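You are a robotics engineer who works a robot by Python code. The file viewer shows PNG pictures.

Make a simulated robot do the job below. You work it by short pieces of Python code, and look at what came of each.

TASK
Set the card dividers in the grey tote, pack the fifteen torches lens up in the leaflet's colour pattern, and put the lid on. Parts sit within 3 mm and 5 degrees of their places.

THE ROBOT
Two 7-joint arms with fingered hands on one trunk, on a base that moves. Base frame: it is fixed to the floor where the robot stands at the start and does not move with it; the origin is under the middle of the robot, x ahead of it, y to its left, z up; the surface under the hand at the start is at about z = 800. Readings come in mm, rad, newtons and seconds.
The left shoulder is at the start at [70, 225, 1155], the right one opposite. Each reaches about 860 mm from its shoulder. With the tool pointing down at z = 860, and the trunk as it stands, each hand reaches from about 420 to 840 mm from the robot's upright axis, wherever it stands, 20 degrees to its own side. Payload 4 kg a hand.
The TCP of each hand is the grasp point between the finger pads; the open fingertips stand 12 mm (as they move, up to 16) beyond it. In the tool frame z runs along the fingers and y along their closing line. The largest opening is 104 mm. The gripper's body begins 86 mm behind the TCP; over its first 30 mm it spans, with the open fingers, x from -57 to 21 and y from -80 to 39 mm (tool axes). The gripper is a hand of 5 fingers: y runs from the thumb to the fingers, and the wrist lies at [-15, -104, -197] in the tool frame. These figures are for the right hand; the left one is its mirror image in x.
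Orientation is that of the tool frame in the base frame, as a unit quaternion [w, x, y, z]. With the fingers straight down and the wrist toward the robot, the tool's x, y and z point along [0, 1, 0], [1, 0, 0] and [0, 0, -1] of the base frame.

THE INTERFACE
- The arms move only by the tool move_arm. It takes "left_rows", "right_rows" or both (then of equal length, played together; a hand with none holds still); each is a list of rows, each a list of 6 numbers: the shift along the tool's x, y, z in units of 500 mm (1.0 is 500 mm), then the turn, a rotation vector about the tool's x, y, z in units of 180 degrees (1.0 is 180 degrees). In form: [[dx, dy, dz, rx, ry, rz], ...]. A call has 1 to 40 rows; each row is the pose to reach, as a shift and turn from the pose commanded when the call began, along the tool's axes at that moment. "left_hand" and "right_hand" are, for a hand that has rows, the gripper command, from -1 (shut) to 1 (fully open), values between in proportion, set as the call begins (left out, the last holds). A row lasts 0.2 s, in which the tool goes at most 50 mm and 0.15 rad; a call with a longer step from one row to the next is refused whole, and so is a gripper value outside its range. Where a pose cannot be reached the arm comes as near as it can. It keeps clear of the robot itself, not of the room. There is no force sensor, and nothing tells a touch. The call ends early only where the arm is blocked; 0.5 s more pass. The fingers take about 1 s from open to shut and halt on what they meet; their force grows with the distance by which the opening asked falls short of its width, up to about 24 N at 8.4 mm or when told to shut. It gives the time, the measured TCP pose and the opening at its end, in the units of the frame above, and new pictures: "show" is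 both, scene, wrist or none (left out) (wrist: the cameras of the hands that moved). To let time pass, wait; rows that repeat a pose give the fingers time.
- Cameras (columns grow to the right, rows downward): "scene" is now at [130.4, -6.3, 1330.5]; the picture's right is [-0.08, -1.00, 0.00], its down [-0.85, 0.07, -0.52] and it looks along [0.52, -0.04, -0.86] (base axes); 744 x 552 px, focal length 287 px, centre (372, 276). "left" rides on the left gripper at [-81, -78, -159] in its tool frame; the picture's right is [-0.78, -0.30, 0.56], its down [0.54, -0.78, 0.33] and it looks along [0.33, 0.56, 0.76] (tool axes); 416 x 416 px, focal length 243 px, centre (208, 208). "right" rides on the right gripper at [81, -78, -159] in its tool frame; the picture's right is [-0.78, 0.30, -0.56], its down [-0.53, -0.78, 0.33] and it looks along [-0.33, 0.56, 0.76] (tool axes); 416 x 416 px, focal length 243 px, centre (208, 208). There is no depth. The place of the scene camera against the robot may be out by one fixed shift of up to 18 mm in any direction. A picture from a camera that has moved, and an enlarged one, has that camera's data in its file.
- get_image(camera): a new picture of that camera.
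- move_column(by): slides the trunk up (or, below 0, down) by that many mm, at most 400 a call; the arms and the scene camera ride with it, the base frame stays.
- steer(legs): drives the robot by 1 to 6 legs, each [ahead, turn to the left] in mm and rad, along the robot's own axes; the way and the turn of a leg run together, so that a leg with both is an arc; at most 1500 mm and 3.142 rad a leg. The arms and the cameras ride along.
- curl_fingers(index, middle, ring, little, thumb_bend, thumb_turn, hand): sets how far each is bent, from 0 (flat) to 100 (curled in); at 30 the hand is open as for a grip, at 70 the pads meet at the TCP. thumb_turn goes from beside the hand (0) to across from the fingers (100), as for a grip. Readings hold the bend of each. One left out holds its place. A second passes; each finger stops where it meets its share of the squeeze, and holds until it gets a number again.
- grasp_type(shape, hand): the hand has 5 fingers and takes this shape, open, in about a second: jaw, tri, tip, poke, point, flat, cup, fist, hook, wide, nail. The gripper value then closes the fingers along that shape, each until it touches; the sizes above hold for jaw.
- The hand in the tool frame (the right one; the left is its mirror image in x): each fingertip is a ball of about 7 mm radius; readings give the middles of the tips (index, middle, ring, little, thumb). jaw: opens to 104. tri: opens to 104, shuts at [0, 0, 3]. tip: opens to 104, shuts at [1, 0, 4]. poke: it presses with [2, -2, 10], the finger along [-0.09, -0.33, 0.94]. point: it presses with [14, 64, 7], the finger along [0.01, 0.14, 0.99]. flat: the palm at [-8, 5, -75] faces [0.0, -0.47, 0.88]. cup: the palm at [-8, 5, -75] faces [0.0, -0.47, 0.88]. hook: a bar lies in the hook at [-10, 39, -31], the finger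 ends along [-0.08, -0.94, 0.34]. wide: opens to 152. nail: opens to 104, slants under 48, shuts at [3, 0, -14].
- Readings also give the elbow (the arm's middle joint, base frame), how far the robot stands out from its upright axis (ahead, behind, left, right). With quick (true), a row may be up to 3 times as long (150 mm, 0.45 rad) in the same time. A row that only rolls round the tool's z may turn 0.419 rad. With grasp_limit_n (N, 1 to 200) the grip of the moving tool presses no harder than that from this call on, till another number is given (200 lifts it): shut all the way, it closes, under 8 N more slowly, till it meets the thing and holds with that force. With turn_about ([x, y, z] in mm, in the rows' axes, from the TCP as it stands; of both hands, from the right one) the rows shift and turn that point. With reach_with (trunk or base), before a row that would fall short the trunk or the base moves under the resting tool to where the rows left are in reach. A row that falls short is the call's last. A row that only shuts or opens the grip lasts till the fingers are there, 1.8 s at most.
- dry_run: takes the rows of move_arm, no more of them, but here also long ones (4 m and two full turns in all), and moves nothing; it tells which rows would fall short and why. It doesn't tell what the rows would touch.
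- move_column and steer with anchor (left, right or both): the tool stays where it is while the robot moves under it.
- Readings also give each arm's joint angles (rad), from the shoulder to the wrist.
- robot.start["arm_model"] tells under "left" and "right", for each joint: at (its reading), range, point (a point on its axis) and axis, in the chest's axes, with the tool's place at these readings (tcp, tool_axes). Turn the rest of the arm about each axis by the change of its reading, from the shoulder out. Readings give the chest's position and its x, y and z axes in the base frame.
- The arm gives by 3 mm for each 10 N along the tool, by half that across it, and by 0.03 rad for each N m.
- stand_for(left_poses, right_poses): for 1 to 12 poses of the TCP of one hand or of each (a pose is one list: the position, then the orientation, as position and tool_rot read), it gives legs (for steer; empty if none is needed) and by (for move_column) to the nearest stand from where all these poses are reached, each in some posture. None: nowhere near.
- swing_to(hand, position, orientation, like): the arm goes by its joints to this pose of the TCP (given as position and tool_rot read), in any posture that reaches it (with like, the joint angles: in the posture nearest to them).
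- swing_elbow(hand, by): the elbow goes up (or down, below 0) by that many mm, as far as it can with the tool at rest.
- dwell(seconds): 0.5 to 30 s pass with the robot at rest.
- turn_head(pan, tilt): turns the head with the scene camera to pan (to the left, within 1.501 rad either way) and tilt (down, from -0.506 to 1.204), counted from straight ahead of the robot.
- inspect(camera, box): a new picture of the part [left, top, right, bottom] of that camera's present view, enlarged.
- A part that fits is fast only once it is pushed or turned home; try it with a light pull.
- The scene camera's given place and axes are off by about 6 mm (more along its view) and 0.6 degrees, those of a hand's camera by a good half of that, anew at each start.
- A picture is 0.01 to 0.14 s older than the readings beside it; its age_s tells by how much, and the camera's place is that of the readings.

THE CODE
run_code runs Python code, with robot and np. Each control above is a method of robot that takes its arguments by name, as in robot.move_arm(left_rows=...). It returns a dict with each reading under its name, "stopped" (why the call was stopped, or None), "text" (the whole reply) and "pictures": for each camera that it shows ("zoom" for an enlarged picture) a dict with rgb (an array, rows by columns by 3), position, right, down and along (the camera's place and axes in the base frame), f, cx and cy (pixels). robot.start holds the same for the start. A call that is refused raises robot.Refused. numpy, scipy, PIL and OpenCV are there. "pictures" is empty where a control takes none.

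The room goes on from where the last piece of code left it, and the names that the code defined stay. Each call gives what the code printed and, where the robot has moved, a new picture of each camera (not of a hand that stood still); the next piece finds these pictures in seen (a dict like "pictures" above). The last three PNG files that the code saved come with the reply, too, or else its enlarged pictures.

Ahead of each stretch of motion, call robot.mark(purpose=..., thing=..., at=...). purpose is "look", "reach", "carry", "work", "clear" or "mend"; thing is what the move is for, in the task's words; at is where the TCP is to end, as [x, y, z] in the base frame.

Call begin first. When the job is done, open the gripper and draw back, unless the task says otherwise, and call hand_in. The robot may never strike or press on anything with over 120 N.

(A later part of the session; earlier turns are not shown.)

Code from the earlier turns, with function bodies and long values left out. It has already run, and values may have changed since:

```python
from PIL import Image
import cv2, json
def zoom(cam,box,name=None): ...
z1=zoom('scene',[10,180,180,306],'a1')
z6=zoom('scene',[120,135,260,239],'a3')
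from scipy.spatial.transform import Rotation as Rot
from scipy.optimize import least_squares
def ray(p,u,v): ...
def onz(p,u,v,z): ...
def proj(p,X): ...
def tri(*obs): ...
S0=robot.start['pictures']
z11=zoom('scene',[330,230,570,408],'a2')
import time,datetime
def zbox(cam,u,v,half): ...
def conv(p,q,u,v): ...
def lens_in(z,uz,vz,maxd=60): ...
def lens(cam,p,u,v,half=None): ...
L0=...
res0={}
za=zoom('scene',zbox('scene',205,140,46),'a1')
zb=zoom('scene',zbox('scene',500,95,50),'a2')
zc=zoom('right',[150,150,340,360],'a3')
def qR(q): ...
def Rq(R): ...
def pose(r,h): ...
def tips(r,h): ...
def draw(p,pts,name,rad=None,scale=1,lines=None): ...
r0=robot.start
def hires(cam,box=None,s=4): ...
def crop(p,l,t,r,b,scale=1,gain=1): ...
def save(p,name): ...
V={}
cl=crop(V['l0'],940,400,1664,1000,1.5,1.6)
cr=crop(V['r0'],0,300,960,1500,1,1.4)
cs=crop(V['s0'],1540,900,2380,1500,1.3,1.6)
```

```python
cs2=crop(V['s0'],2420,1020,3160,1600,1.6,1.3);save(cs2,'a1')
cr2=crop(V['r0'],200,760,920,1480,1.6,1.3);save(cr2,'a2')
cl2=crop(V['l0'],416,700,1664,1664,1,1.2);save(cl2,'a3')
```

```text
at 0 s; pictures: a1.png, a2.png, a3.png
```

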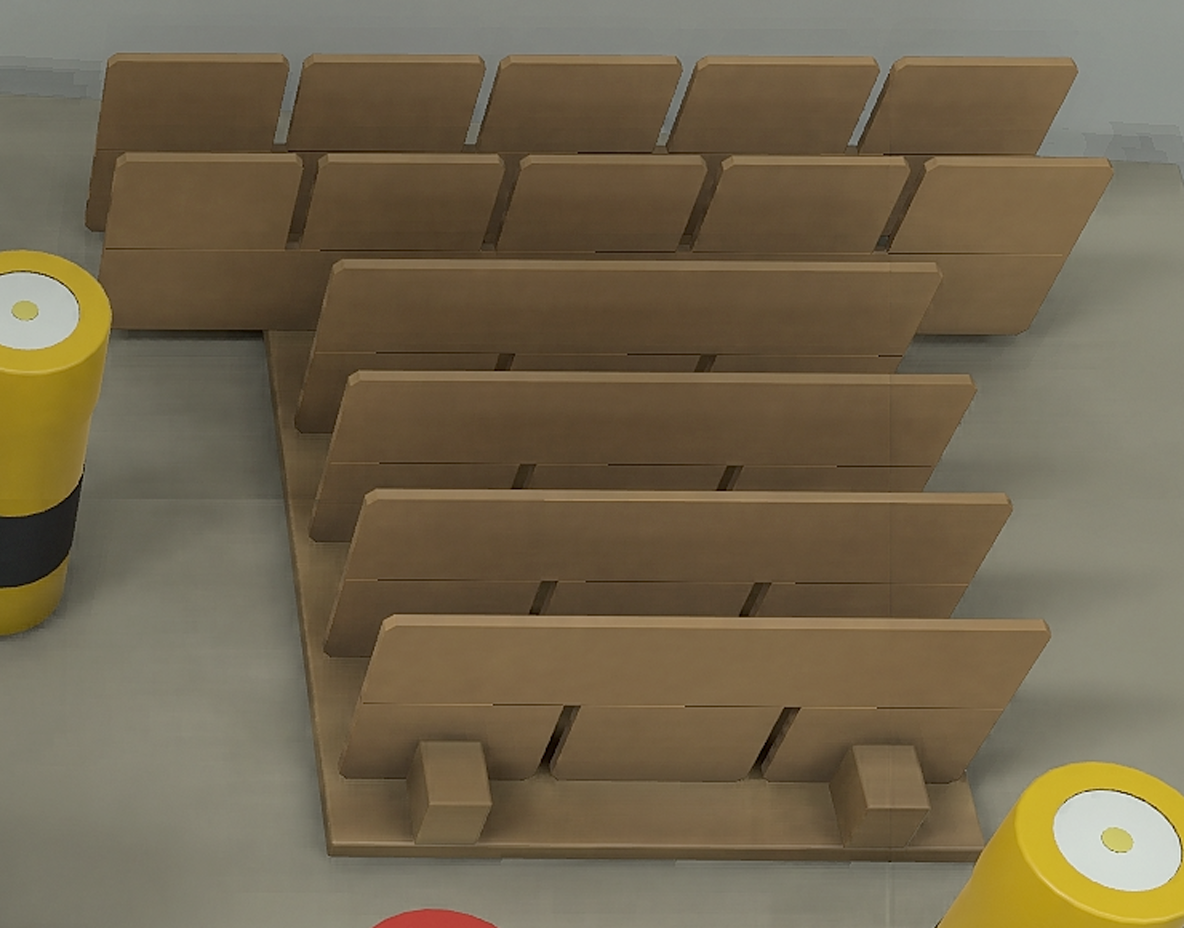

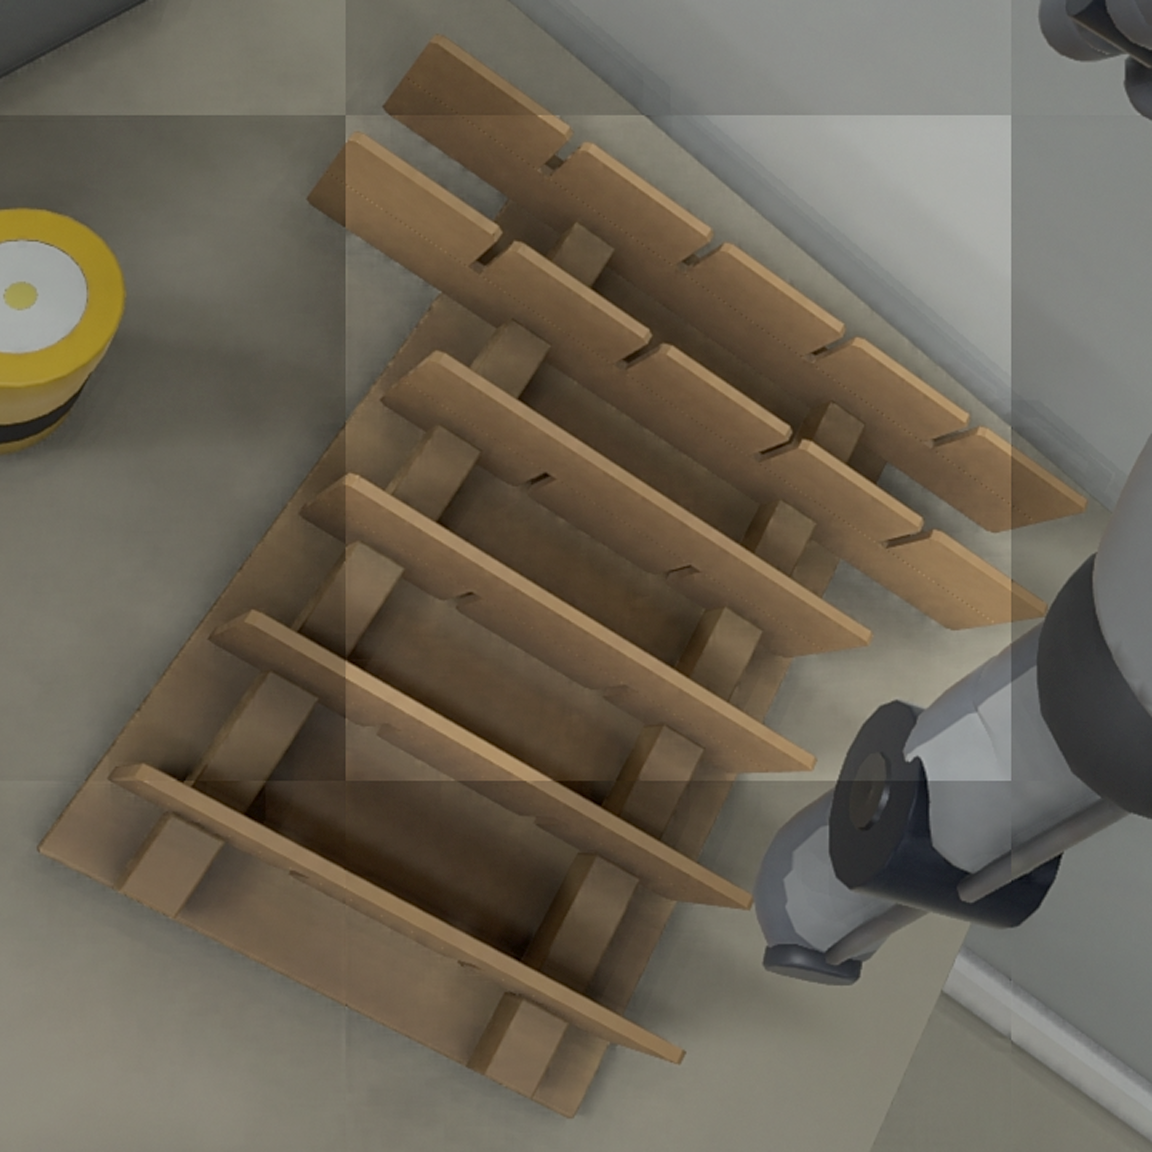

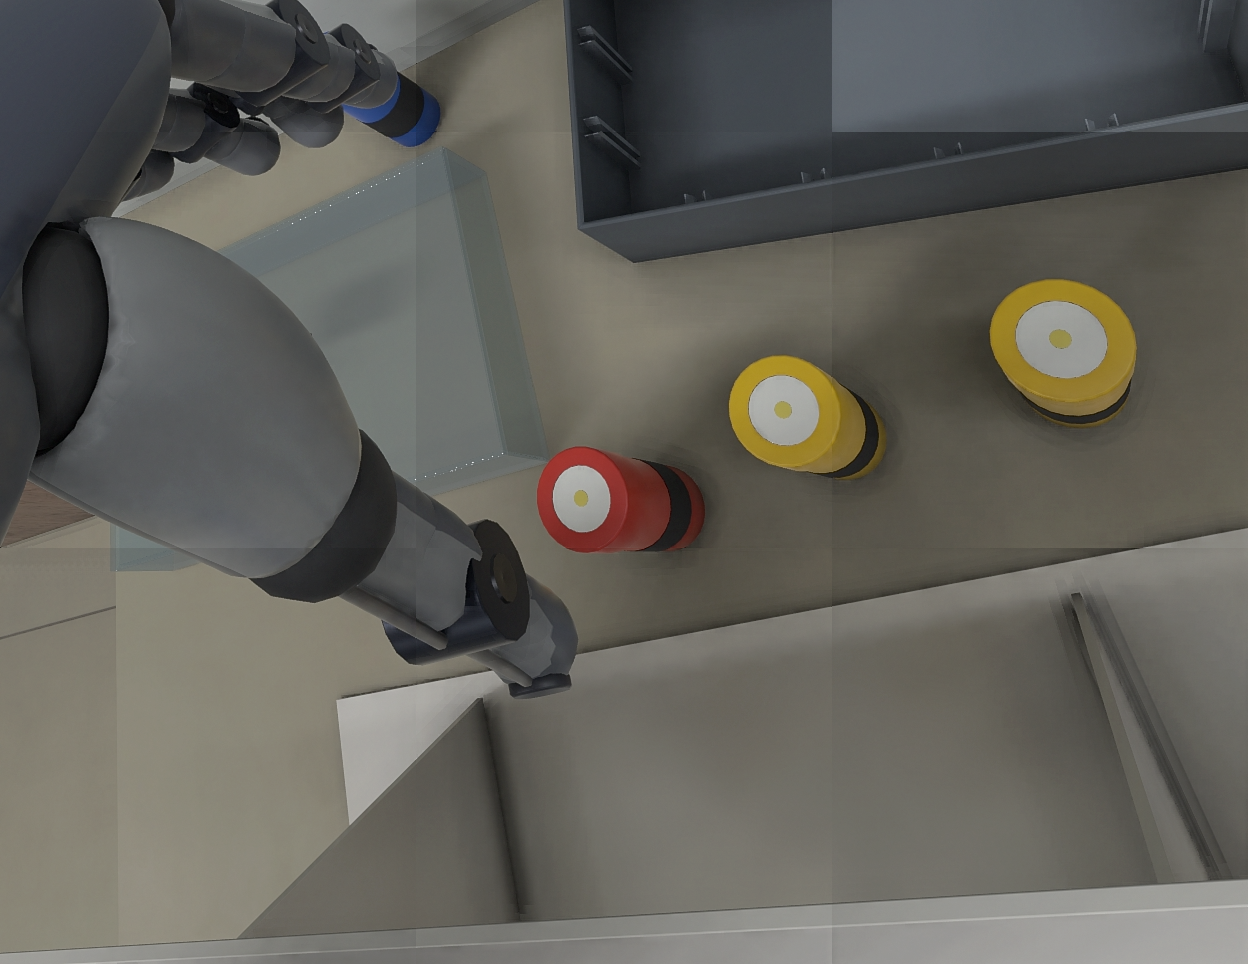

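```python
class BA:
    def __init__(s): s.P={};s.obs=[];s.views={};s.extra=[]
    def add(s,n,v,sig=1e3):
        v=np.atleast_1d(np.array(v,float));s.P[n]=[v.copy(),v.copy(),np.ones(len(v))*sig]
    def view(s,vid,p,cam,sp=0.35,sr=0.0015):
        s.views[vid]=(cam,np.array(p['position'],float),orth(np.array([p['right'],p['down'],p['along']]).T))
        s.add('v_'+vid,np.zeros(6),np.array([sp]*3+[sr*1000]*3))
    def ob(s,vid,p,uv,fn,sig=0.35,tag=''):
        f0=287.3 if s.views[vid][0].startswith('scene') else 242.7
        s.obs.append((vid,np.array([(uv[0]-p['cx'])/p['f'],(uv[1]-p['cy'])/p['f']]),fn,f0/sig,tag))
    def campose(s,vid,g):
        cam,o,R=s.views[vid];c=g['c_'+cam]+g['v_'+vid]
        return o+R@c[:3],R@Rot.from_rotvec(c[3:]/1000).as_matrix()
    def g(s): return {n:v[0] for n,v in s.P.items()}
    def res(s,g):
        cp={v:s.campose(v,g) for v in s.views};out=[]
        for vid,m,fn,w,tag in s.obs:
            o,R=cp[vid];X=(fn(g)-o)@R
            out.append((X[:2]/X[2]-m)*w)
        return out
    def solve(s,verbose=True):
        names=list(s.P);idx=np.cumsum([0]+[len(s.P[n][0]) for n in names])
        x0=np.concatenate([s.P[n][0] for n in names]);m=np.concatenate([s.P[n][1] for n in names]);sg=np.concatenate([s.P[n][2] for n in names])
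        def un(x): return {n:x[idx[i]:idx[i+1]] for i,n in enumerate(names)}
        def F(x):
            g=un(x);return np.concatenate(s.res(g)+[np.atleast_1d(e(g)) for e in s.extra]+[(x-m)/sg])
        r=least_squares(F,x0,loss='soft_l1',f_scale=2.5,x_scale='jac',max_nfev=40)
        C=np.linalg.inv(r.jac.T@r.jac);s.sd=un(np.sqrt(np.diag(C)))
        for n,v in un(r.x).items(): s.P[n][0]=v.copy()
        if verbose:
            rs=s.res(s.g());print('rms',np.sqrt(np.mean(np.square(rs))))
            for o,e in zip(s.obs,rs):
                if np.linalg.norm(e)>2.8: print('  out',o[0],o[4],e)
    def show(s,*ns):
        for n in ns: print(n,np.round(s.P[n][0],2).tolist(),'+-',np.round(s.sd[n],2).tolist())
    def fix(s,p,cam,vid=None):
        g=s.g();R=orth(np.array([p['right'],p['down'],p['along']]).T);c=g['c_'+cam]+(g['v_'+vid] if vid else 0)
        q=dict(p);q['position']=np.array(p['position'])+R@c[:3];R2=R@Rot.from_rotvec(c[3:]/1000).as_matrix()
        q['right'],q['down'],q['along']=R2.T;return q
def orth(R):
    u,_,vt=np.linalg.svd(R);return u@vt
def Rz(deg):
    a=np.radians(deg);return np.array([[np.cos(a),-np.sin(a),0],[np.sin(a),np.cos(a),0],[0,0,1]])
B=BA()
B.add('c_scene',np.zeros(6),np.array([11,11,12,7,7,7]))
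B.add('c_left',np.zeros(6),np.array([2,2,3,4,4,4]));B.add('c_right',np.zeros(6),np.array([2,2,3,4,4,4]))
B.view('s0',S0['scene'],'scene');B.view('l0',S0['left'],'left');B.view('r0',S0['right'],'right')
B.add('zt',800,3);B.add('tote',[670,67,-21]);B.add('tdim',[160,260,58]);B.add('ht',98)
def totept(g,a,b,z,key='tote'):
    t=g[key];return np.array([t[0],t[1],g['zt'][0]])+Rz(t[2])@np.array([a,b,z])
def tc(sa,sb,top,key='tote'): return lambda g: totept(g,sa*g['tdim'][0]/2,sb*g['tdim'][1]/2,g['tdim'][2]*top,key)
for vid,p,lst in [('l0',cl,[(1,1,1,55,366),(1,-1,1,953,54),(-1,1,1,81,793),(-1,1,0,165,843)]),('r0',cr,[(1,-1,1,319,393),(1,-1,0,298,457)]),
   ('s0',cs,[(1,1,1,267,63),(1,-1,1,1016,212),(-1,-1,1,865,577),(-1,1,1,38,389),(-1,-1,0,870,726),(1,-1,0,1010,374)])]:
    for sa,sb,top,u,v in lst: B.ob(vid,p,(u,v),tc(sa,sb,top),0.3,f'tote{sa,sb,top}')
B.add('guide',[70,50,3.5,3]) # a of the front, pitch, half spacing, floor z
def gd(k,s_,key='tote'): return lambda g: totept(g,g['guide'][0],(1.5-k)*g['guide'][1]+s_*g['guide'][2],g['guide'][3],key)
for vid,p,lst in [('l0',cl,[(258,429),(276,422),(400,386),(420,380),(558,340),(580,333),(734,288),(758,281)]),('s0',cs,[(431,264),(448,267),(565,292),(583,295),(701,321),(719,325),(841,350),(860,354)]),('r0',cr,[None,None,(36,186),(52,198),(116,277),(130,290),(194,367),(205,379)])]:
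    for i,uv in enumerate(lst):
        if uv: B.ob(vid,p,uv,gd(i//2,1-2*(i%2)),0.45,f'guide{i}')
def tp(n): return lambda g: np.array([g[n][0],g[n][1],g['zt'][0]+g['ht'][0]])
for (cam,n),r in res0.items():
    if r is None: continue
    if n not in B.P: B.add(n,onz(S0[cam],r[0],r[1],897)[:2])
    B.ob(cam[0]+'0',S0[cam],r[:2],tp(n),0.12,n)
# dividers: top-edge centres
B.add('rack',[590,-260,-4,36,60]);B.add('ddim',[246,146,50])
for i in range(6): B.add(f'd{i}',[0,0],np.array([0.6,1.0]))
def dpt(i,b,dz=0,da=0):
    def fn(g):
        r=g['rack'];return np.array([r[0],r[1],g['zt'][0]+r[4]+dz])+Rz(r[2])@np.array([(2.5-i)*r[3]+g[f'd{i}'][0]+da,b(g)+g[f'd{i}'][1],0])
    return fn
def dend(i,s_): return dpt(i,lambda g:s_*(g['ddim'][0 if i<2 else 1]/2-1),-1)
def dslot(i,k): return dpt(i,lambda g:(1.5-k)*g['ddim'][2])
for i,(a,b) in enumerate([((110,59),(1076,63)),((119,159),(1111,163)),((335,266),(940,269)),((351,377),(974,381)),((368,495),(1010,499)),((386,621),(1049,625))]):
    B.ob('s0',cs2,a,dend(i,1),0.4,f'd{i}L');B.ob('s0',cs2,b,dend(i,-1),0.4,f'd{i}R')
for i,(a,b) in enumerate([((439,39),(1083,503)),((356,136),None),((435,355),(869,636)),((349,479),(814,761)),((249,616),(751,902)),((139,770),(682,1057))]):
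    B.ob('r0',cr2,a,dend(i,1),0.4,f'd{i}L')
    if b: B.ob('r0',cr2,b,dend(i,-1),0.4,f'd{i}R')
for i,(ss,rr) in enumerate([([(297,57),(493,58),(691,59),(888,60)],[(577,138),(717,239),(849,334),(976,423)]),([(312,157),(514,158),(715,159),(918,160)],[(508,238),(657,340),(796,436),(928,528)])]):
    for k in range(4): B.ob('s0',cs2,ss[k],dslot(i,k),0.35,f'slot{i}{k}');B.ob('r0',cr2,rr[k],dslot(i,k),0.35,f'slot{i}{k}')
tl=tips(r0,'left');tr=tips(r0,'right')
for p,T,lst in [(za,tl,[(0,(523,90)),(1,(456,96)),(2,(382,82)),(4,(394,398))]),(zb,tr,[(0,(266,186)),(1,(324,187)),(2,(384,168)),(4,(416,418))])]:
    for i,uv in lst: B.ob('s0',p,uv,(lambda X:lambda g:X)(T[i]),0.8,f'tip{i}')
for i,uv in [(0,(315,168)),(1,(367,208)),(2,(429,236)),(4,(150,716))]: B.ob('r0',zc,(uv[0]/2,uv[1]/2),(lambda X:lambda g:X)(tr[i]),1.4,f'tip{i}')
B.solve()
B.show('c_scene','c_left','c_right','zt','tote','tdim','guide','ht','rack','ddim',*[f'd{i}' for i in range(6)],*[n for n in B.P if n[0] in 'BRY'])
```

```text
rms 0.37979647287922674
c_scene [-8.22, -2.73, 1.67, -1.41, -10.27, 0.52] +- [1.87, 1.37, 1.09, 2.94, 3.0, 2.45]
c_left [0.64, -1.13, 1.35, 1.3, 0.44, -1.6] +- [1.42, 1.49, 1.54, 3.01, 2.87, 2.78]
c_right [-1.16, 1.64, -0.22, -0.21, -1.47, 4.18] +- [0.87, 0.91, 1.06, 2.94, 2.87, 2.6]
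zt [799.74] +- [1.99]
tote [660.04, 75.23, -21.26] +- [1.73, 0.7, 0.16]
tdim [152.94, 251.46, 65.73] +- [0.74, 1.08, 0.74]
guide [67.36, 49.15, 3.42, 2.83] +- [0.62, 0.27, 0.19, 0.95]
ht [91.8] +- [1.23]
rack [588.79, -249.28, -5.09, 36.09, 61.92] +- [1.36, 1.09, 0.17, 0.22, 1.29]
ddim [241.35, 144.46, 48.96] +- [1.19, 0.69, 0.26]
d0 [-0.07, 0.08] +- [0.47, 0.5]
d1 [0.03, 0.0] +- [0.39, 0.48]
d2 [0.03, 0.05] +- [0.4, 0.52]
d3 [0.11, -0.14] +- [0.39, 0.52]
d4 [-0.07, 0.02] +- [0.41, 0.52]
d5 [-0.03, 0.0] +- [0.48, 0.53]
B1 [253.78, 22.22] +- [0.81, 1.04]
B2 [251.91, -55.23] +- [0.76, 1.05]
B3 [229.93, -134.32] +- [0.79, 1.2]
B4 [341.05, -20.05] +- [0.81, 0.82]
B5 [784.23, 302.43] +- [2.55, 1.5]
R1 [444.32, -53.84] +- [0.97, 0.62]
R2 [393.02, -152.41] +- [0.85, 0.86]
R3 [348.07, -217.44] +- [0.83, 1.1]
R4 [272.53, -203.42] +- [0.8, 1.23]
Y1 [573.65, -97.75] +- [1.19, 0.54]
Y2 [416.93, -288.04] +- [0.97, 1.2]
Y3 [279.0, -284.97] +- [0.89, 1.43]
R5 [524.82, 256.66] +- [1.52, 1.33]
Y4 [521.77, 173.24] +- [1.4, 1.04]
Y5 [505.03, 87.05] +- [1.29, 0.89]
at 0 s; pictures: none, as the robot has not moved
```

```python
def F(p,cam,vid=None): return B.fix(p,cam,vid)
sc=F(S0['scene'],'scene','s0');cl2f=F(cl2,'left','l0');csf=F(cs,'scene','s0')
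def plane2(p,a,b):
    o,d1=ray(p,*a);_,d2=ray(p,*b);n=np.cross(d1,d2);return o,n/np.linalg.norm(n)
def hit(p,uv,pl):
    o,d=ray(p,*uv);return o+d*((pl[0]-o)@pl[1])/(d@pl[1])
pl=plane2(cl2f,(0,953),(1248,880))
print('leaflet top R',hit(csf,(501,458),pl),'top L',hit(F(z1,'scene','s0'),(3,37),pl))
print('leaflet bot',onz(sc,103,355,803),onz(sc,329,377,803),'plate',onz(sc,344,284,803),onz(cl2f,336,699,803))
z6f=F(z6,'scene','s0')
print('lid FR top',tri((z6f,673,239),(cl2f,444,148)),'bot',tri((z6f,709,316),(cl2f,486,173)))
for z in (845,850): print('lid',z,onz(z6f,142,206,z),onz(z6f,673,239,z),onz(cl2f,504,455,z),onz(cl2f,111,571,z))
print('lid bot',onz(cl2f,548,459,800),onz(cl2f,486,173,800))
print('table',[onz(sc,*uv,800) for uv in [(3,376),(588,438),(526,187),(157,165)]])
# torch diameters
for n,uvs in [('Y5',[(990,335),(1136,348)]),('Y4',[(729,408),(839,415)])]:
    print(n,np.linalg.norm(onz(cl2f,*uvs[0],891)-onz(cl2f,*uvs[1],891)))
z11f=F(z11,'scene','s0')
print('B4 head',np.linalg.norm(onz(z11f,116,236,891)-onz(z11f,185,236,891)),'foot',np.linalg.norm(onz(z11f,119,291,801)-onz(z11f,178,291,801)))
AM=robot.start['arm_model']
def fk(h,q,full=False):
    m=AM[h];R=np.eye(3);t=np.zeros(3);pts=[];axs=[]
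    for i in range(7):
        a=np.array(m['axis'][i]);a=a/np.linalg.norm(a);p=np.array(m['point'][i])
        pts.append(R@p+t);axs.append(R@a)
        th=q[i]-m['at'][i];K=np.array([[0,-a[2],a[1]],[a[2],0,-a[0]],[-a[1],a[0],0]])
        Ri=np.eye(3)+np.sin(th)*K+(1-np.cos(th))*K@K
        t=R@(p-Ri@p)+t;R=R@Ri
    P=R@np.array(m['tcp'])+t;Rt=R@np.array(m['tool_axes']).T
    return (P,Rt,np.array(pts),np.array(axs)) if full else (P,Rt)
for h in ('left','right'):
    P,R,pts,axs=fk(h,AM[h]['at'],True)
    print(h,np.linalg.norm(pts[3]-pts[1]),np.linalg.norm(pts[5]-pts[3]),(pts[5]-P)@R,(pts[6]-P)@R,np.round(axs[6]@R,2).tolist())
```

```text
leaflet top R [ 397.3   49.5 1065.5] top L [ 469.1  467.  1065.1]
leaflet bot [320.  493.6 803. ] [249.3  74.7 803. ] plate [436.7  44.  803. ] [508.8 459.1 803. ]
lid FR top (array([721.8, 272.4, 850.5]), array([0.1, 0.1])) bot (array([725.3, 274.4, 800.5]), array([0.1, 0.1]))
lid 845 [773.4 533.8 845. ] [728.6 275.4 845. ] [566.3 303.1 845. ] [611.  561.6 845. ]
lid 850 [766.8 528.3 850. ] [722.5 272.6 850. ] [564.8 300.7 850. ] [609.  556.1 850. ]
lid bot [567.8 302.7 800. ] [725.6 274.6 800. ]
table [array([295.5, 662.2, 800. ]), array([ 124.9, -339. ,  800. ]), array([ 694.8, -440.4,  800. ]), array([868.5, 565.9, 800. ])]
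Y5 37.880627710828385
Y4 37.25519702881557
B4 head 37.38218627579025 foot 37.209599046948
left 330.6113125711218 310.63497871295823 [  15.  -104.4 -197.3] [  15.   -71.4 -153.4] [-0.0, -0.6, -0.8]
right 330.53178364568817 310.62559456683545 [ -15.1 -104.5 -197.3] [ -15.1  -71.4 -153.3] [-0.0, 0.6, 0.8]
at 0 s; pictures: none, as the robot has not moved
```

```python
print('wall floor',[onz(sc,*uv,0) for uv in [(565,320),(655,328)]])
zw=zoom('scene',[540,280,700,398],'a1');zarm=zoom('scene',[0,0,240,178],'a2');zarm2=zoom('scene',[470,0,744,203],'a3')
R0=np.array([[0,1,0],[1,0,0],[0,0,-1.]])
def Rt(yaw,tx=0,ty=0): return Rz(yaw)@R0@Rot.from_rotvec(np.radians([tx,0,0])).as_matrix()@Rot.from_rotvec(np.radians([0,ty,0])).as_matrix()
def row(P0,Ra,P,R): return [float(x) for x in np.r_[Ra.T@(np.array(P)-P0)/500,Rot.from_matrix(Ra.T@R).as_rotvec()/np.pi]]
def cell(r,c,z=0):
    return totept(B.g(),(1-r)*49.1,(2-c)*49.1,z)
def PL(P,R): return [float(x) for x in P]+Rq(R)
T={n:B.P[n][0].copy() for n in B.P if n[0] in 'BRY'}
last=r0
def dry(h,P,R,stand=None):
    P0,Ra=pose(last,h)
    if stand is not None:
        x,y,th,hh=stand;P=Rz(-th)@(np.array(P)-[x,y,hh]);R=Rz(-th)@R
    r=robot.dry_run(**{h+'_rows':[row(P0,Ra,P,R)]});return r
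r=dry('right',[*T['B2'],885],Rt(70));print(r)
for n in ['B1','B2','B3','R4','Y3','B4']:
    for yaw in (30,60,90):
        print(n,yaw,dry('right',[*T[n],885],Rt(yaw))['text'].replace('\n',' | ')[:400])
for yaw in (45,70,90):
    ps=[PL(cell(0,0,85),Rt(24)),PL(totept(B.g(),0,73.6,50),Rt(69))]+[PL([*T[n],885],Rt(yaw)) for n in ['B1','B2','B3','R4','Y3']]
    print(yaw,robot.stand_for(right_poses=ps)['text'])
```

```text
wall floor [array([ 609.1, -971.8,   -0. ]), array([  536.1, -1385. ,     0. ])]
{'stopped': None, 'text': 'right hand would fall short: row 1 (row 1: joint 4 at its end (1 is at the shoulder); short by 155.0 mm and 0.454 rad; the last pose is in reach with the trunk moved by 100.0 mm; with reach_with the robot looks for a place from which the rows are in reach)\nright fingertips at the last pose, as now bent (base frame): [[266.0, 1.0, 883.0], [282.0, -4.0, 882.0], [298.0, -10.0, 886.0], [312.0, -17.0, 905.0], [232.0, -111.0, 884.0]]', 'right hand would fall short': 'row 1 (row 1: joint 4 at its end (1 is at the shoulder); short by 155.0 mm and 0.454 rad; the last pose is in reach with the trunk moved by 100.0 mm; with reach_with the robot looks for a place from which the rows are in reach)', 'right fingertips at the last pose, as now bent (base frame)': [[266.0, 1.0, 883.0], [282.0, -4.0, 882.0], [298.0, -10.0, 886.0], [312.0, -17.0, 905.0], [232.0, -111.0, 884.0]], 'pictures': {}}
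B1 30 right hand would fall short: row 1 (row 1: joint 4 at its end (1 is at the shoulder); short by 173.0 mm and 0.209 rad; the last pose is in reach with the trunk moved by 150.0 mm; with reach_with the robot looks for a place from which the rows are in reach) | right fingertips at the last pose, as now bent (base frame): [[301.0, 56.0, 883.0], [310.0, 41.0, 882.0], [319.0, 27.0, 886.0], [325.0, 13.0,
B1 60 right hand would fall short: row 1 (row 1: joint 4 at its end (1 is at the shoulder); short by 151.0 mm and 0.349 rad; the last pose is in reach with the trunk moved by 50.0 mm; with reach_with the robot looks for a place from which the rows are in reach) | right fingertips at the last pose, as now bent (base frame): [[277.0, 75.0, 883.0], [293.0, 67.0, 882.0], [307.0, 59.0, 886.0], [319.0, 49.0, 
B1 90 every row is in reach | right fingertips at the last pose, as now bent (base frame): [[248.0, 79.0, 883.0], [265.0, 80.0, 882.0], [282.0, 80.0, 886.0], [297.0, 78.0, 905.0], [254.0, -38.0, 884.0]]
B2 30 right hand would fall short: row 1 (row 1: joint 4 at its end (1 is at the shoulder); short by 189.0 mm and 0.227 rad; the last pose is in reach with the trunk moved by 150.0 mm; with reach_with the robot looks for a place from which the rows are in reach) | right fingertips at the last pose, as now bent (base frame): [[299.0, -22.0, 883.0], [308.0, -36.0, 882.0], [317.0, -51.0, 886.0], [323.0, -6
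B2 60 right hand would fall short: row 1 (row 1: joint 4 at its end (1 is at the shoulder); short by 169.0 mm and 0.419 rad; the last pose is in reach with the trunk moved by 150.0 mm; with reach_with the robot looks for a place from which the rows are in reach) | right fingertips at the last pose, as now bent (base frame): [[276.0, -3.0, 883.0], [291.0, -10.0, 882.0], [306.0, -19.0, 886.0], [318.0, -28
B2 90 right hand would fall short: row 1 (row 1: joint 4 at its end (1 is at the shoulder); short by 96.0 mm and 0.349 rad; the last pose is in reach with the trunk moved by 50.0 mm; with reach_with the robot looks for a place from which the rows are in reach) | right fingertips at the last pose, as now bent (base frame): [[246.0, 2.0, 883.0], [263.0, 3.0, 882.0], [280.0, 3.0, 886.0], [295.0, 1.0, 905.0
B3 30 right hand would fall short: row 1 (row 1: joint 4 at its end (1 is at the shoulder); short by 208.0 mm and 0.262 rad; the last pose is in reach with the trunk moved by 150.0 mm; with reach_with the robot looks for a place from which the rows are in reach) | right fingertips at the last pose, as now bent (base frame): [[277.0, -101.0, 883.0], [286.0, -115.0, 882.0], [295.0, -130.0, 886.0], [301.0,
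B3 60 right hand would fall short: row 1 (row 1: joint 4 at its end (1 is at the shoulder); short by 188.0 mm and 0.489 rad; the last pose is in reach with the trunk moved by 150.0 mm; with reach_with the robot looks for a place from which the rows are in reach) | right fingertips at the last pose, as now bent (base frame): [[254.0, -82.0, 883.0], [269.0, -90.0, 882.0], [284.0, -98.0, 886.0], [296.0, -1
B3 90 right hand would fall short: row 1 (row 1: joint 4, 7 at its end (1 is at the shoulder); short by 137.0 mm and 0.524 rad; the last pose is in reach with the trunk moved by 100.0 mm; with reach_with the robot looks for a place from which the rows are in reach) | right fingertips at the last pose, as now bent (base frame): [[224.0, -77.0, 883.0], [241.0, -76.0, 882.0], [258.0, -76.0, 886.0], [273.0,
R4 30 right hand would fall short: row 1 (row 1: joint 4 at its end (1 is at the shoulder); short by 158.0 mm and 0.227 rad; the last pose is in reach with the trunk moved by 150.0 mm; with reach_with the robot looks for a place from which the rows are in reach) | right fingertips at the last pose, as now bent (base frame): [[320.0, -170.0, 883.0], [329.0, -184.0, 882.0], [338.0, -199.0, 886.0], [343.0,
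R4 60 right hand would fall short: row 1 (row 1: joint 4 at its end (1 is at the shoulder); short by 116.0 mm and 0.332 rad; the last pose is in reach with the trunk moved by 100.0 mm; with reach_with the robot looks for a place from which the rows are in reach) | right fingertips at the last pose, as now bent (base frame): [[296.0, -151.0, 883.0], [311.0, -159.0, 882.0], [326.0, -167.0, 886.0], [338.0,
R4 90 right hand would fall short: row 1 (row 1: joint 7 at its end (1 is at the shoulder); short by 165.0 mm and 0.716 rad; another posture of the arm reaches the last pose; with reach_with the robot looks for a place from which the rows are in reach) | right fingertips at the last pose, as now bent (base frame): [[266.0, -146.0, 883.0], [283.0, -145.0, 882.0], [300.0, -145.0, 886.0], [315.0, -147.0, 9
Y3 30 right hand would fall short: row 1 (row 1: joint 4 at its end (1 is at the shoulder); short by 135.0 mm and 0.192 rad; the last pose is in reach with the trunk moved by 100.0 mm; with reach_with the robot looks for a place from which the rows are in reach) | right fingertips at the last pose, as now bent (base frame): [[326.0, -252.0, 883.0], [336.0, -266.0, 882.0], [344.0, -281.0, 886.0], [350.0,
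Y3 60 right hand would fall short: row 1 (row 1: joint 7 at its end (1 is at the shoulder); short by 118.0 mm and 0.332 rad; another posture of the arm reaches the last pose; with reach_with the robot looks for a place from which the rows are in reach) | right fingertips at the last pose, as now bent (base frame): [[303.0, -233.0, 883.0], [318.0, -240.0, 882.0], [333.0, -249.0, 886.0], [345.0, -258.0, 9
Y3 90 right hand would fall short: row 1 (row 1: joint 7 at its end (1 is at the shoulder); short by 196.0 mm and 0.838 rad; another posture of the arm reaches the last pose; with reach_with the robot looks for a place from which the rows are in reach) | right fingertips at the last pose, as now bent (base frame): [[273.0, -228.0, 883.0], [290.0, -227.0, 882.0], [307.0, -227.0, 886.0], [322.0, -229.0, 9
B4 30 every row is in reach | right fingertips at the last pose, as now bent (base frame): [[388.0, 13.0, 883.0], [398.0, -1.0, 882.0], [406.0, -16.0, 886.0], [412.0, -30.0, 905.0], [290.0, -50.0, 884.0]]
B4 60 every row is in reach | right fingertips at the last pose, as now bent (base frame): [[365.0, 32.0, 883.0], [380.0, 25.0, 882.0], [395.0, 16.0, 886.0], [407.0, 7.0, 905.0], [311.0, -72.0, 884.0]]
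B4 90 every row is in reach | right fingertips at the last pose, as now bent (base frame): [[335.0, 37.0, 883.0], [352.0, 38.0, 882.0], [369.0, 38.0, 886.0], [384.0, 36.0, 905.0], [341.0, -80.0, 884.0]]
45 legs: [[0.0, 0.588], [270.4, 0.0], [0.0, -0.588]]
by: 200.0
70 legs: [[0.0, 0.588], [270.4, 0.0], [0.0, -0.588]]
by: 200.0
90 legs: [[0.0, 0.588], [270.4, 0.0], [0.0, -0.588]]
by: 200.0
at 0 s; pictures: scene, a1.png, a2.png, a3.png
```

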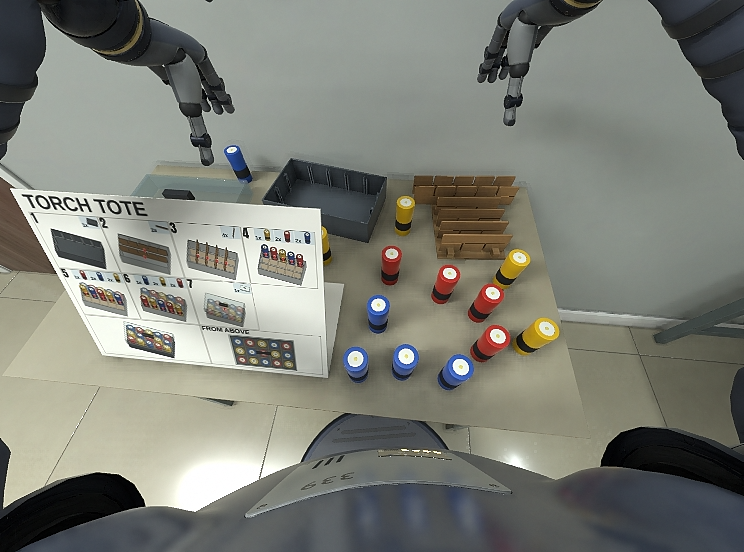

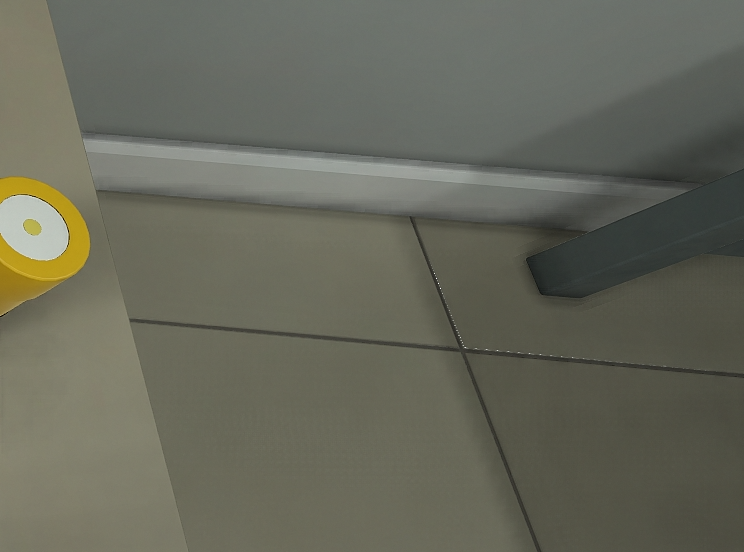

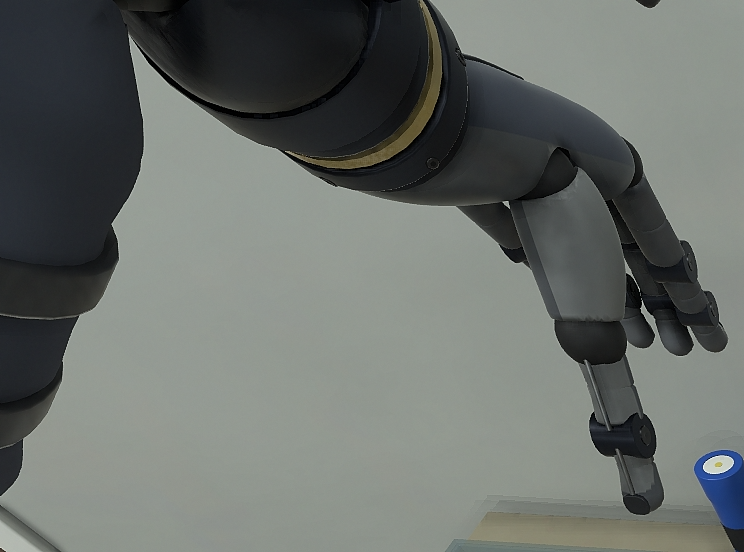

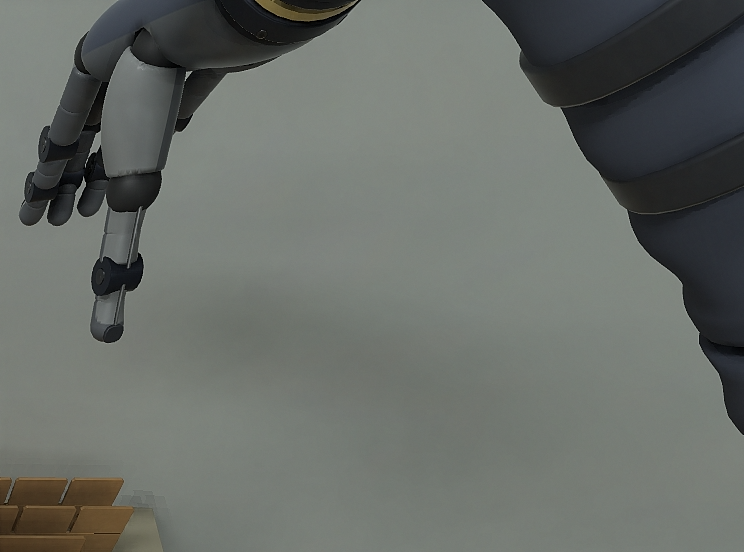

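```python
np.set_printoptions(precision=2,suppress=True,linewidth=170)
LIM={h:np.array(AM[h]['range']) for h in AM}
SH={h:np.array(AM[h]['point'][1]) for h in AM}
WR={'left':np.array([15,-104.4,-197.3]),'right':np.array([-15.1,-104.5,-197.3])}
CAM={'left':np.array([-81,-78,-159.]),'right':np.array([81,-78,-159.])}
def chest(st): return np.array([st[0],st[1],1154.7+st[3]]),Rz(st[2])
def elbow_at(h,W,sw):
    S=SH[h];d=W-S;L=np.linalg.norm(d);u=d/L
    if L>640 or L<199: return None
    a=(330.6**2-310.6**2+L*L)/(2*L);r=np.sqrt(330.6**2-a*a)
    dn=np.array([0,0,-1.])+u*u[2];dn/=np.linalg.norm(dn)
    out=np.cross(dn,u)*(1 if h=='right' else -1)
    return S+a*u+r*(np.cos(sw)*dn+np.sin(sw)*out)
def swivel(h,E,W):
    S=SH[h];u=(W-S)/np.linalg.norm(W-S);dn=np.array([0,0,-1.])+u*u[2];dn/=np.linalg.norm(dn);out=np.cross(dn,u)*(1 if h=='right' else -1)
    return np.arctan2((E-S)@out,(E-S)@dn)
def ik(h,P,R,sw,q0):
    W=P+R@WR[h];E=elbow_at(h,W,sw)
    if E is None: return None
    q=np.array(q0,float)
    for it in range(60):
        p,r,pts,ax=fk(h,q,True)
        e=np.r_[(W-pts[5])/200,(E-pts[3])/200,Rot.from_matrix(R@r.T).as_rotvec()]
        J=np.zeros((9,7))
        J[:3,:4]=np.cross(ax[:4],pts[5]-pts[:4]).T/200;J[3:6,:3]=np.cross(ax[:3],pts[3]-pts[:3]).T/200;J[6:]=ax.T
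        dq=np.linalg.solve(J.T@J+1e-4*np.eye(7),J.T@e);m=np.abs(dq).max()
        q+=dq*min(1,0.35/max(m,1e-9))
        if m<1e-4: break
    return q
for h in AM:
    P,R,pts,ax=fk(h,AM[h]['at'],True);print(h,'swivel',np.degrees(swivel(h,pts[3],pts[5])))
def tochest(P,R,st):
    c,Rc=chest(st);return Rc.T@(np.array(P,float)-c),Rc.T@R
# leaflet as a sampled surface
LT0,LT1=np.array([397.3,49.5,1065.5]),np.array([469.1,467,1065.1]);LB0,LB1=np.array([249.3,74.7,803.]),np.array([320,493.6,803.])
LEAF=np.array([(LT0*(1-s)+LT1*s)*(1-t)+(LB0*(1-s)+LB1*s)*t for s in np.linspace(0,1,44) for t in np.linspace(0,1,21)])
def segd(A,Bp,X):
    d=Bp-A;t=np.clip((X-A)@d/(d@d),0,1);return np.linalg.norm(X-A-t[:,None]*d,axis=1).min()
def report(h,name,P,R,st,sws=(40,70,100)):
    Pc,Rc_=tochest(P,R,st);c,Rc=chest(st);W=Pc+Rc_@WR[h];s=f'{name:8s} L={np.linalg.norm(W-SH[h]):4.0f} cam{np.linalg.norm(LEAF-(np.array(P)+R@CAM[h]),axis=1).min():4.0f}'
    for sw in sws:
        q=ik(h,Pc,Rc_,np.radians(sw),[0.8,0.6,-0.9,1.4,1.0,-1.0,0.8])
        if q is None: s+=' | none';continue
        _,_,pts,_=fk(h,q,True);pw=c+pts@Rc.T
        s+=f' | {np.round(q,1)} f{segd(pw[3],pw[5],LEAF):4.0f} ez{pw[3][2]:5.0f}'
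    print(s)
g=B.g()
RP=[('long',dpt(0,lambda g:0,-8)(g),Rt(-5)),('short',dpt(5,lambda g:0,-8)(g),Rt(-5)),('pLong',totept(g,-24.5,0,52),Rt(-21)),('pS0',totept(g,0,73.6,52),Rt(69)),('pS3',totept(g,0,-73.6,52),Rt(69)),
 ('c00',cell(0,0,87),Rt(24)),('c10',cell(1,0,87),Rt(24)),('c04',cell(0,4,87),Rt(24))]+[(n,[*T[n],885],Rt(y)) for n,y in [('B1',50),('B2',40),('B3',30),('Y3',24),('R1',24),('Y1',24)]]
for st in [(0,0,20,150),(0,0,30,150)]:
    print(st)
    for n,P,R in RP: report('right',n,P,R,st)
```

```text
left swivel 60.54411329517162
right swivel 65.68009474803561
(0, 0, 20, 150)
long     L= 506 cam 309 | [ 0.2  0.6 -0.   1.5  0.3 -1.1  0.4] f 347 ez 1041 | [ 0.3  0.9 -0.5  1.5  0.5 -0.9  0.8] f 359 ez 1113 | [ 0.8  1.1 -1.3  1.5  0.6 -0.7  1.2] f 359 ez 1201
short    L= 362 cam 212 | [-0.4  0.4  0.2  2.1  0.2 -1.1  0.5] f 297 ez 1021 | [-0.4  0.9 -0.1  2.1  0.2 -1.1  1. ] f 297 ez 1101 | [-0.1  1.3 -0.6  2.1  0.2 -1.   1.6] f 297 ez 1198
pLong    L= 553 cam 178 | [ 0.7  0.2 -0.9  1.2 -0.  -1.5  1.4] f  83 ez 1061 | [ 1.   0.3 -1.4  1.2  0.4 -1.4  1.7] f 104 ez 1122 | [ 1.2  0.3 -1.9  1.2  0.7 -1.3  2. ] f 118 ez 1197
pS0      L= 624 cam 183 | [ 0.9  0.1 -0.7  0.6  1.1 -0.9 -0.8] f 155 ez 1121 | [ 1.1  0.2 -1.2  0.6  1.6 -0.7 -0.7] f 176 ez 1149 | [ 1.2  0.2 -1.8  0.6  2.1 -0.6 -0.8] f 189 ez 1185
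pS3      L= 541 cam 168 | [ 0.5  0.5 -0.5  1.3  1.  -1.1 -0.7] f 237 ez 1055 | [ 0.8  0.7 -1.   1.3  1.3 -0.8 -0.6] f 252 ez 1119 | [ 1.2  0.7 -1.7  1.3  1.7 -0.5 -0.5] f 256 ez 1198
c00      L= 622 cam 213 | [ 1.   0.1 -0.8  0.6  0.4 -0.8  0.4] f 136 ez 1135 | [ 1.1  0.1 -1.3  0.6  0.8 -0.8  0.6] f 160 ez 1166 | [ 1.3  0.1 -1.8  0.6  1.2 -0.6  0.7] f 177 ez 1203
c10      L= 594 cam 165 | [ 0.9  0.1 -0.8  0.9  0.3 -1.   0.5] f 116 ez 1104 | [ 1.1  0.2 -1.3  0.9  0.6 -0.9  0.8] f 146 ez 1152 | [ 1.3  0.2 -1.8  0.9  0.9 -0.7  1. ] f 166 ez 1210
c04      L= 500 cam 175 | [ 0.5  0.5 -0.4  1.5  0.4 -1.1  0.3] f 223 ez 1051 | [ 0.7  0.8 -1.   1.5  0.6 -0.9  0.7] f 231 ez 1127 | [ 1.2  0.8 -1.7  1.5  0.7 -0.7  1. ] f 232 ez 1220
B1       L= 259 cam 217 | [ 0.2  0.8 -1.4  2.4 -0.2 -1.3  1. ] f 220 ez 1058 | [ 0.8  0.7 -2.   2.4 -0.1 -1.4  1.5] f 220 ez 1121 | [ 1.3  0.4 -2.5  2.4 -0.1 -1.5  2. ] f 204 ez 1198
B2       L= 232 cam 238 | [-0.2  0.9 -1.   2.5 -0.4 -1.2  1. ] f 273 ez 1102 | [ 0.6  1.  -2.   2.5 -0.4 -1.4  1.5] f 273 ez 1138 | [ 1.2  0.7 -2.6  2.5 -0.3 -1.6  2. ] f 271 ez 1182
B3       L= 223 cam 283 | [-1.  -0.8  0.5  2.6  0.7 -1.1 -1.2] f 343 ez 1152 | [-1.2 -0.3  0.2  2.6  0.5 -0.9 -0.7] f 343 ez 1159 | [-1.2  0.2 -0.   2.6  0.1 -0.7 -0. ] f 343 ez 1168
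Y3       L= 275 cam 353 | [-0.6 -0.3  1.   2.4  0.9 -1.4 -1. ] f 425 ez 1045 | [-1.  -0.   0.7  2.4  1.  -1.  -0.7] f 439 ez 1117 | [-1.3  0.3  0.5  2.4  0.8 -0.6 -0.3] f 439 ez 1204
R1       L= 317 cam  76 | [-0.1  0.6 -0.4  2.2  0.1 -1.3  0.6] f 166 ez 1028 | [ 0.2  1.  -0.9  2.2  0.2 -1.2  1.1] f 166 ez 1112 | [ 1.1  1.  -1.9  2.2  0.2 -1.1  1.6] f 166 ez 1214
Y1       L= 409 cam 129 | [ 0.1  0.6 -0.2  1.9  0.4 -1.2  0.3] f 222 ez 1027 | [ 0.3  0.9 -0.7  1.9  0.5 -1.   0.7] f 222 ez 1114 | [ 1.   1.1 -1.7  1.9  0.5 -0.8  1.2] f 222 ez 1221
(0, 0, 30, 150)
long     L= 485 cam 309 | [-0.1  0.6  0.3  1.6  0.4 -1.1  0.4] f 342 ez 1034 | [-0.1  0.9  0.   1.6  0.5 -0.9  0.8] f 358 ez 1110 | [ 0.1  1.3 -0.6  1.6  0.6 -0.7  1.2] f 359 ez 1202
short    L= 347 cam 212 | [-0.5  0.3  0.5  2.1  0.2 -1.1  0.4] f 297 ez 1024 | [-0.7  0.7  0.3  2.1  0.2 -1.   0.9] f 297 ez 1102 | [-0.9  1.1  0.2  2.1  0.1 -0.9  1.5] f 297 ez 1196
pLong    L= 517 cam 178 | [ 0.5  0.4 -0.7  1.4 -0.  -1.5  1.4] f  91 ez 1045 | [ 0.8  0.5 -1.2  1.4  0.3 -1.5  1.8] f 113 ez 1115 | [ 1.2  0.6 -1.8  1.4  0.7 -1.3  2.1] f 125 ez 1199
pS0      L= 588 cam 183 | [ 0.7  0.4 -0.5  0.9  1.  -1.  -0.6] f 169 ez 1084 | [ 0.9  0.5 -1.1  0.9  1.4 -0.7 -0.5] f 200 ez 1133 | [ 1.2  0.6 -1.7  0.9  1.8 -0.5 -0.5] f 217 ez 1192
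pS3      L= 510 cam 168 | [ 0.3  0.6 -0.2  1.4  1.  -1.1 -0.7] f 237 ez 1042 | [ 0.5  0.9 -0.7  1.4  1.3 -0.8 -0.5] f 254 ez 1113 | [ 1.   1.  -1.5  1.4  1.6 -0.5 -0.4] f 258 ez 1200
c00      L= 585 cam 213 | [ 0.8  0.3 -0.6  1.   0.4 -1.   0.5] f 147 ez 1097 | [ 1.   0.5 -1.2  1.   0.7 -0.9  0.7] f 183 ez 1149 | [ 1.3  0.5 -1.8  1.   0.9 -0.7  1. ] f 205 ez 1211
c10      L= 556 cam 165 | [ 0.7  0.3 -0.6  1.2  0.3 -1.1  0.6] f 126 ez 1078 | [ 1.   0.5 -1.2  1.2  0.6 -1.   0.9] f 161 ez 1140 | [ 1.3  0.5 -1.8  1.2  0.8 -0.8  1.2] f 182 ez 1215
c04      L= 469 cam 175 | [ 0.2  0.6 -0.1  1.6  0.4 -1.1  0.3] f 222 ez 1040 | [ 0.4  0.9 -0.7  1.6  0.6 -0.9  0.7] f 232 ez 1122 | [ 1.1  1.1 -1.6  1.6  0.7 -0.7  1.1] f 232 ez 1221
B1       L= 242 cam 217 | [ 0.1  0.9 -1.4  2.5 -0.3 -1.4  1.2] f 220 ez 1080 | [ 0.8  0.8 -2.1  2.5 -0.3 -1.5  1.6] f 216 ez 1129 | [ 1.2  0.4 -2.6  2.5 -0.1 -1.6  2.1] f 176 ez 1190
B2       L= 224 cam 238 | [-0.2  1.1 -1.2  2.6 -0.6 -1.3  1.4] f 273 ez 1137 | [ 0.8  1.  -2.3  2.6 -0.5 -1.5  1.8] f 273 ez 1153 | [ 1.1  0.6 -2.8  2.6 -0.4 -1.8  2.3] f 229 ez 1172
B3       L= 227 cam 283 | [ 0.5 -0.9  2.3  2.5  0.7 -1.8 -1.9] f 259 ez 1118 | [-0.4 -1.1  1.3  2.5  0.9 -1.4 -1.6] f 334 ez 1145 | [-1.1 -0.8  0.6  2.5  0.8 -1.  -1.2] f 343 ez 1177
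Y3       L= 288 cam 353 | [-0.5 -0.5  1.4  2.3  1.  -1.5 -1.2] f 386 ez 1038 | [-1.  -0.3  1.   2.3  1.1 -1.1 -0.9] f 439 ez 1114 | [-1.3 -0.   0.7  2.3  1.2 -0.6 -0.7] f 439 ez 1208
R1       L= 292 cam  76 | [-0.4  0.5 -0.1  2.3  0.1 -1.2  0.5] f 166 ez 1036 | [-0.3  1.  -0.4  2.3  0.1 -1.2  1.1] f 166 ez 1114 | [ 0.6  1.3 -1.5  2.3  0.1 -1.1  1.6] f 166 ez 1209
Y1       L= 383 cam 129 | [-0.2  0.5  0.1  2.   0.4 -1.2  0.2] f 222 ez 1024 | [-0.2  1.  -0.2  2.   0.5 -1.   0.7] f 222 ez 1112 | [ 0.4  1.3 -1.   2.   0.4 -0.8  1.2] f 222 ez 1220
at 0 s; pictures: none, as the robot has not moved
```

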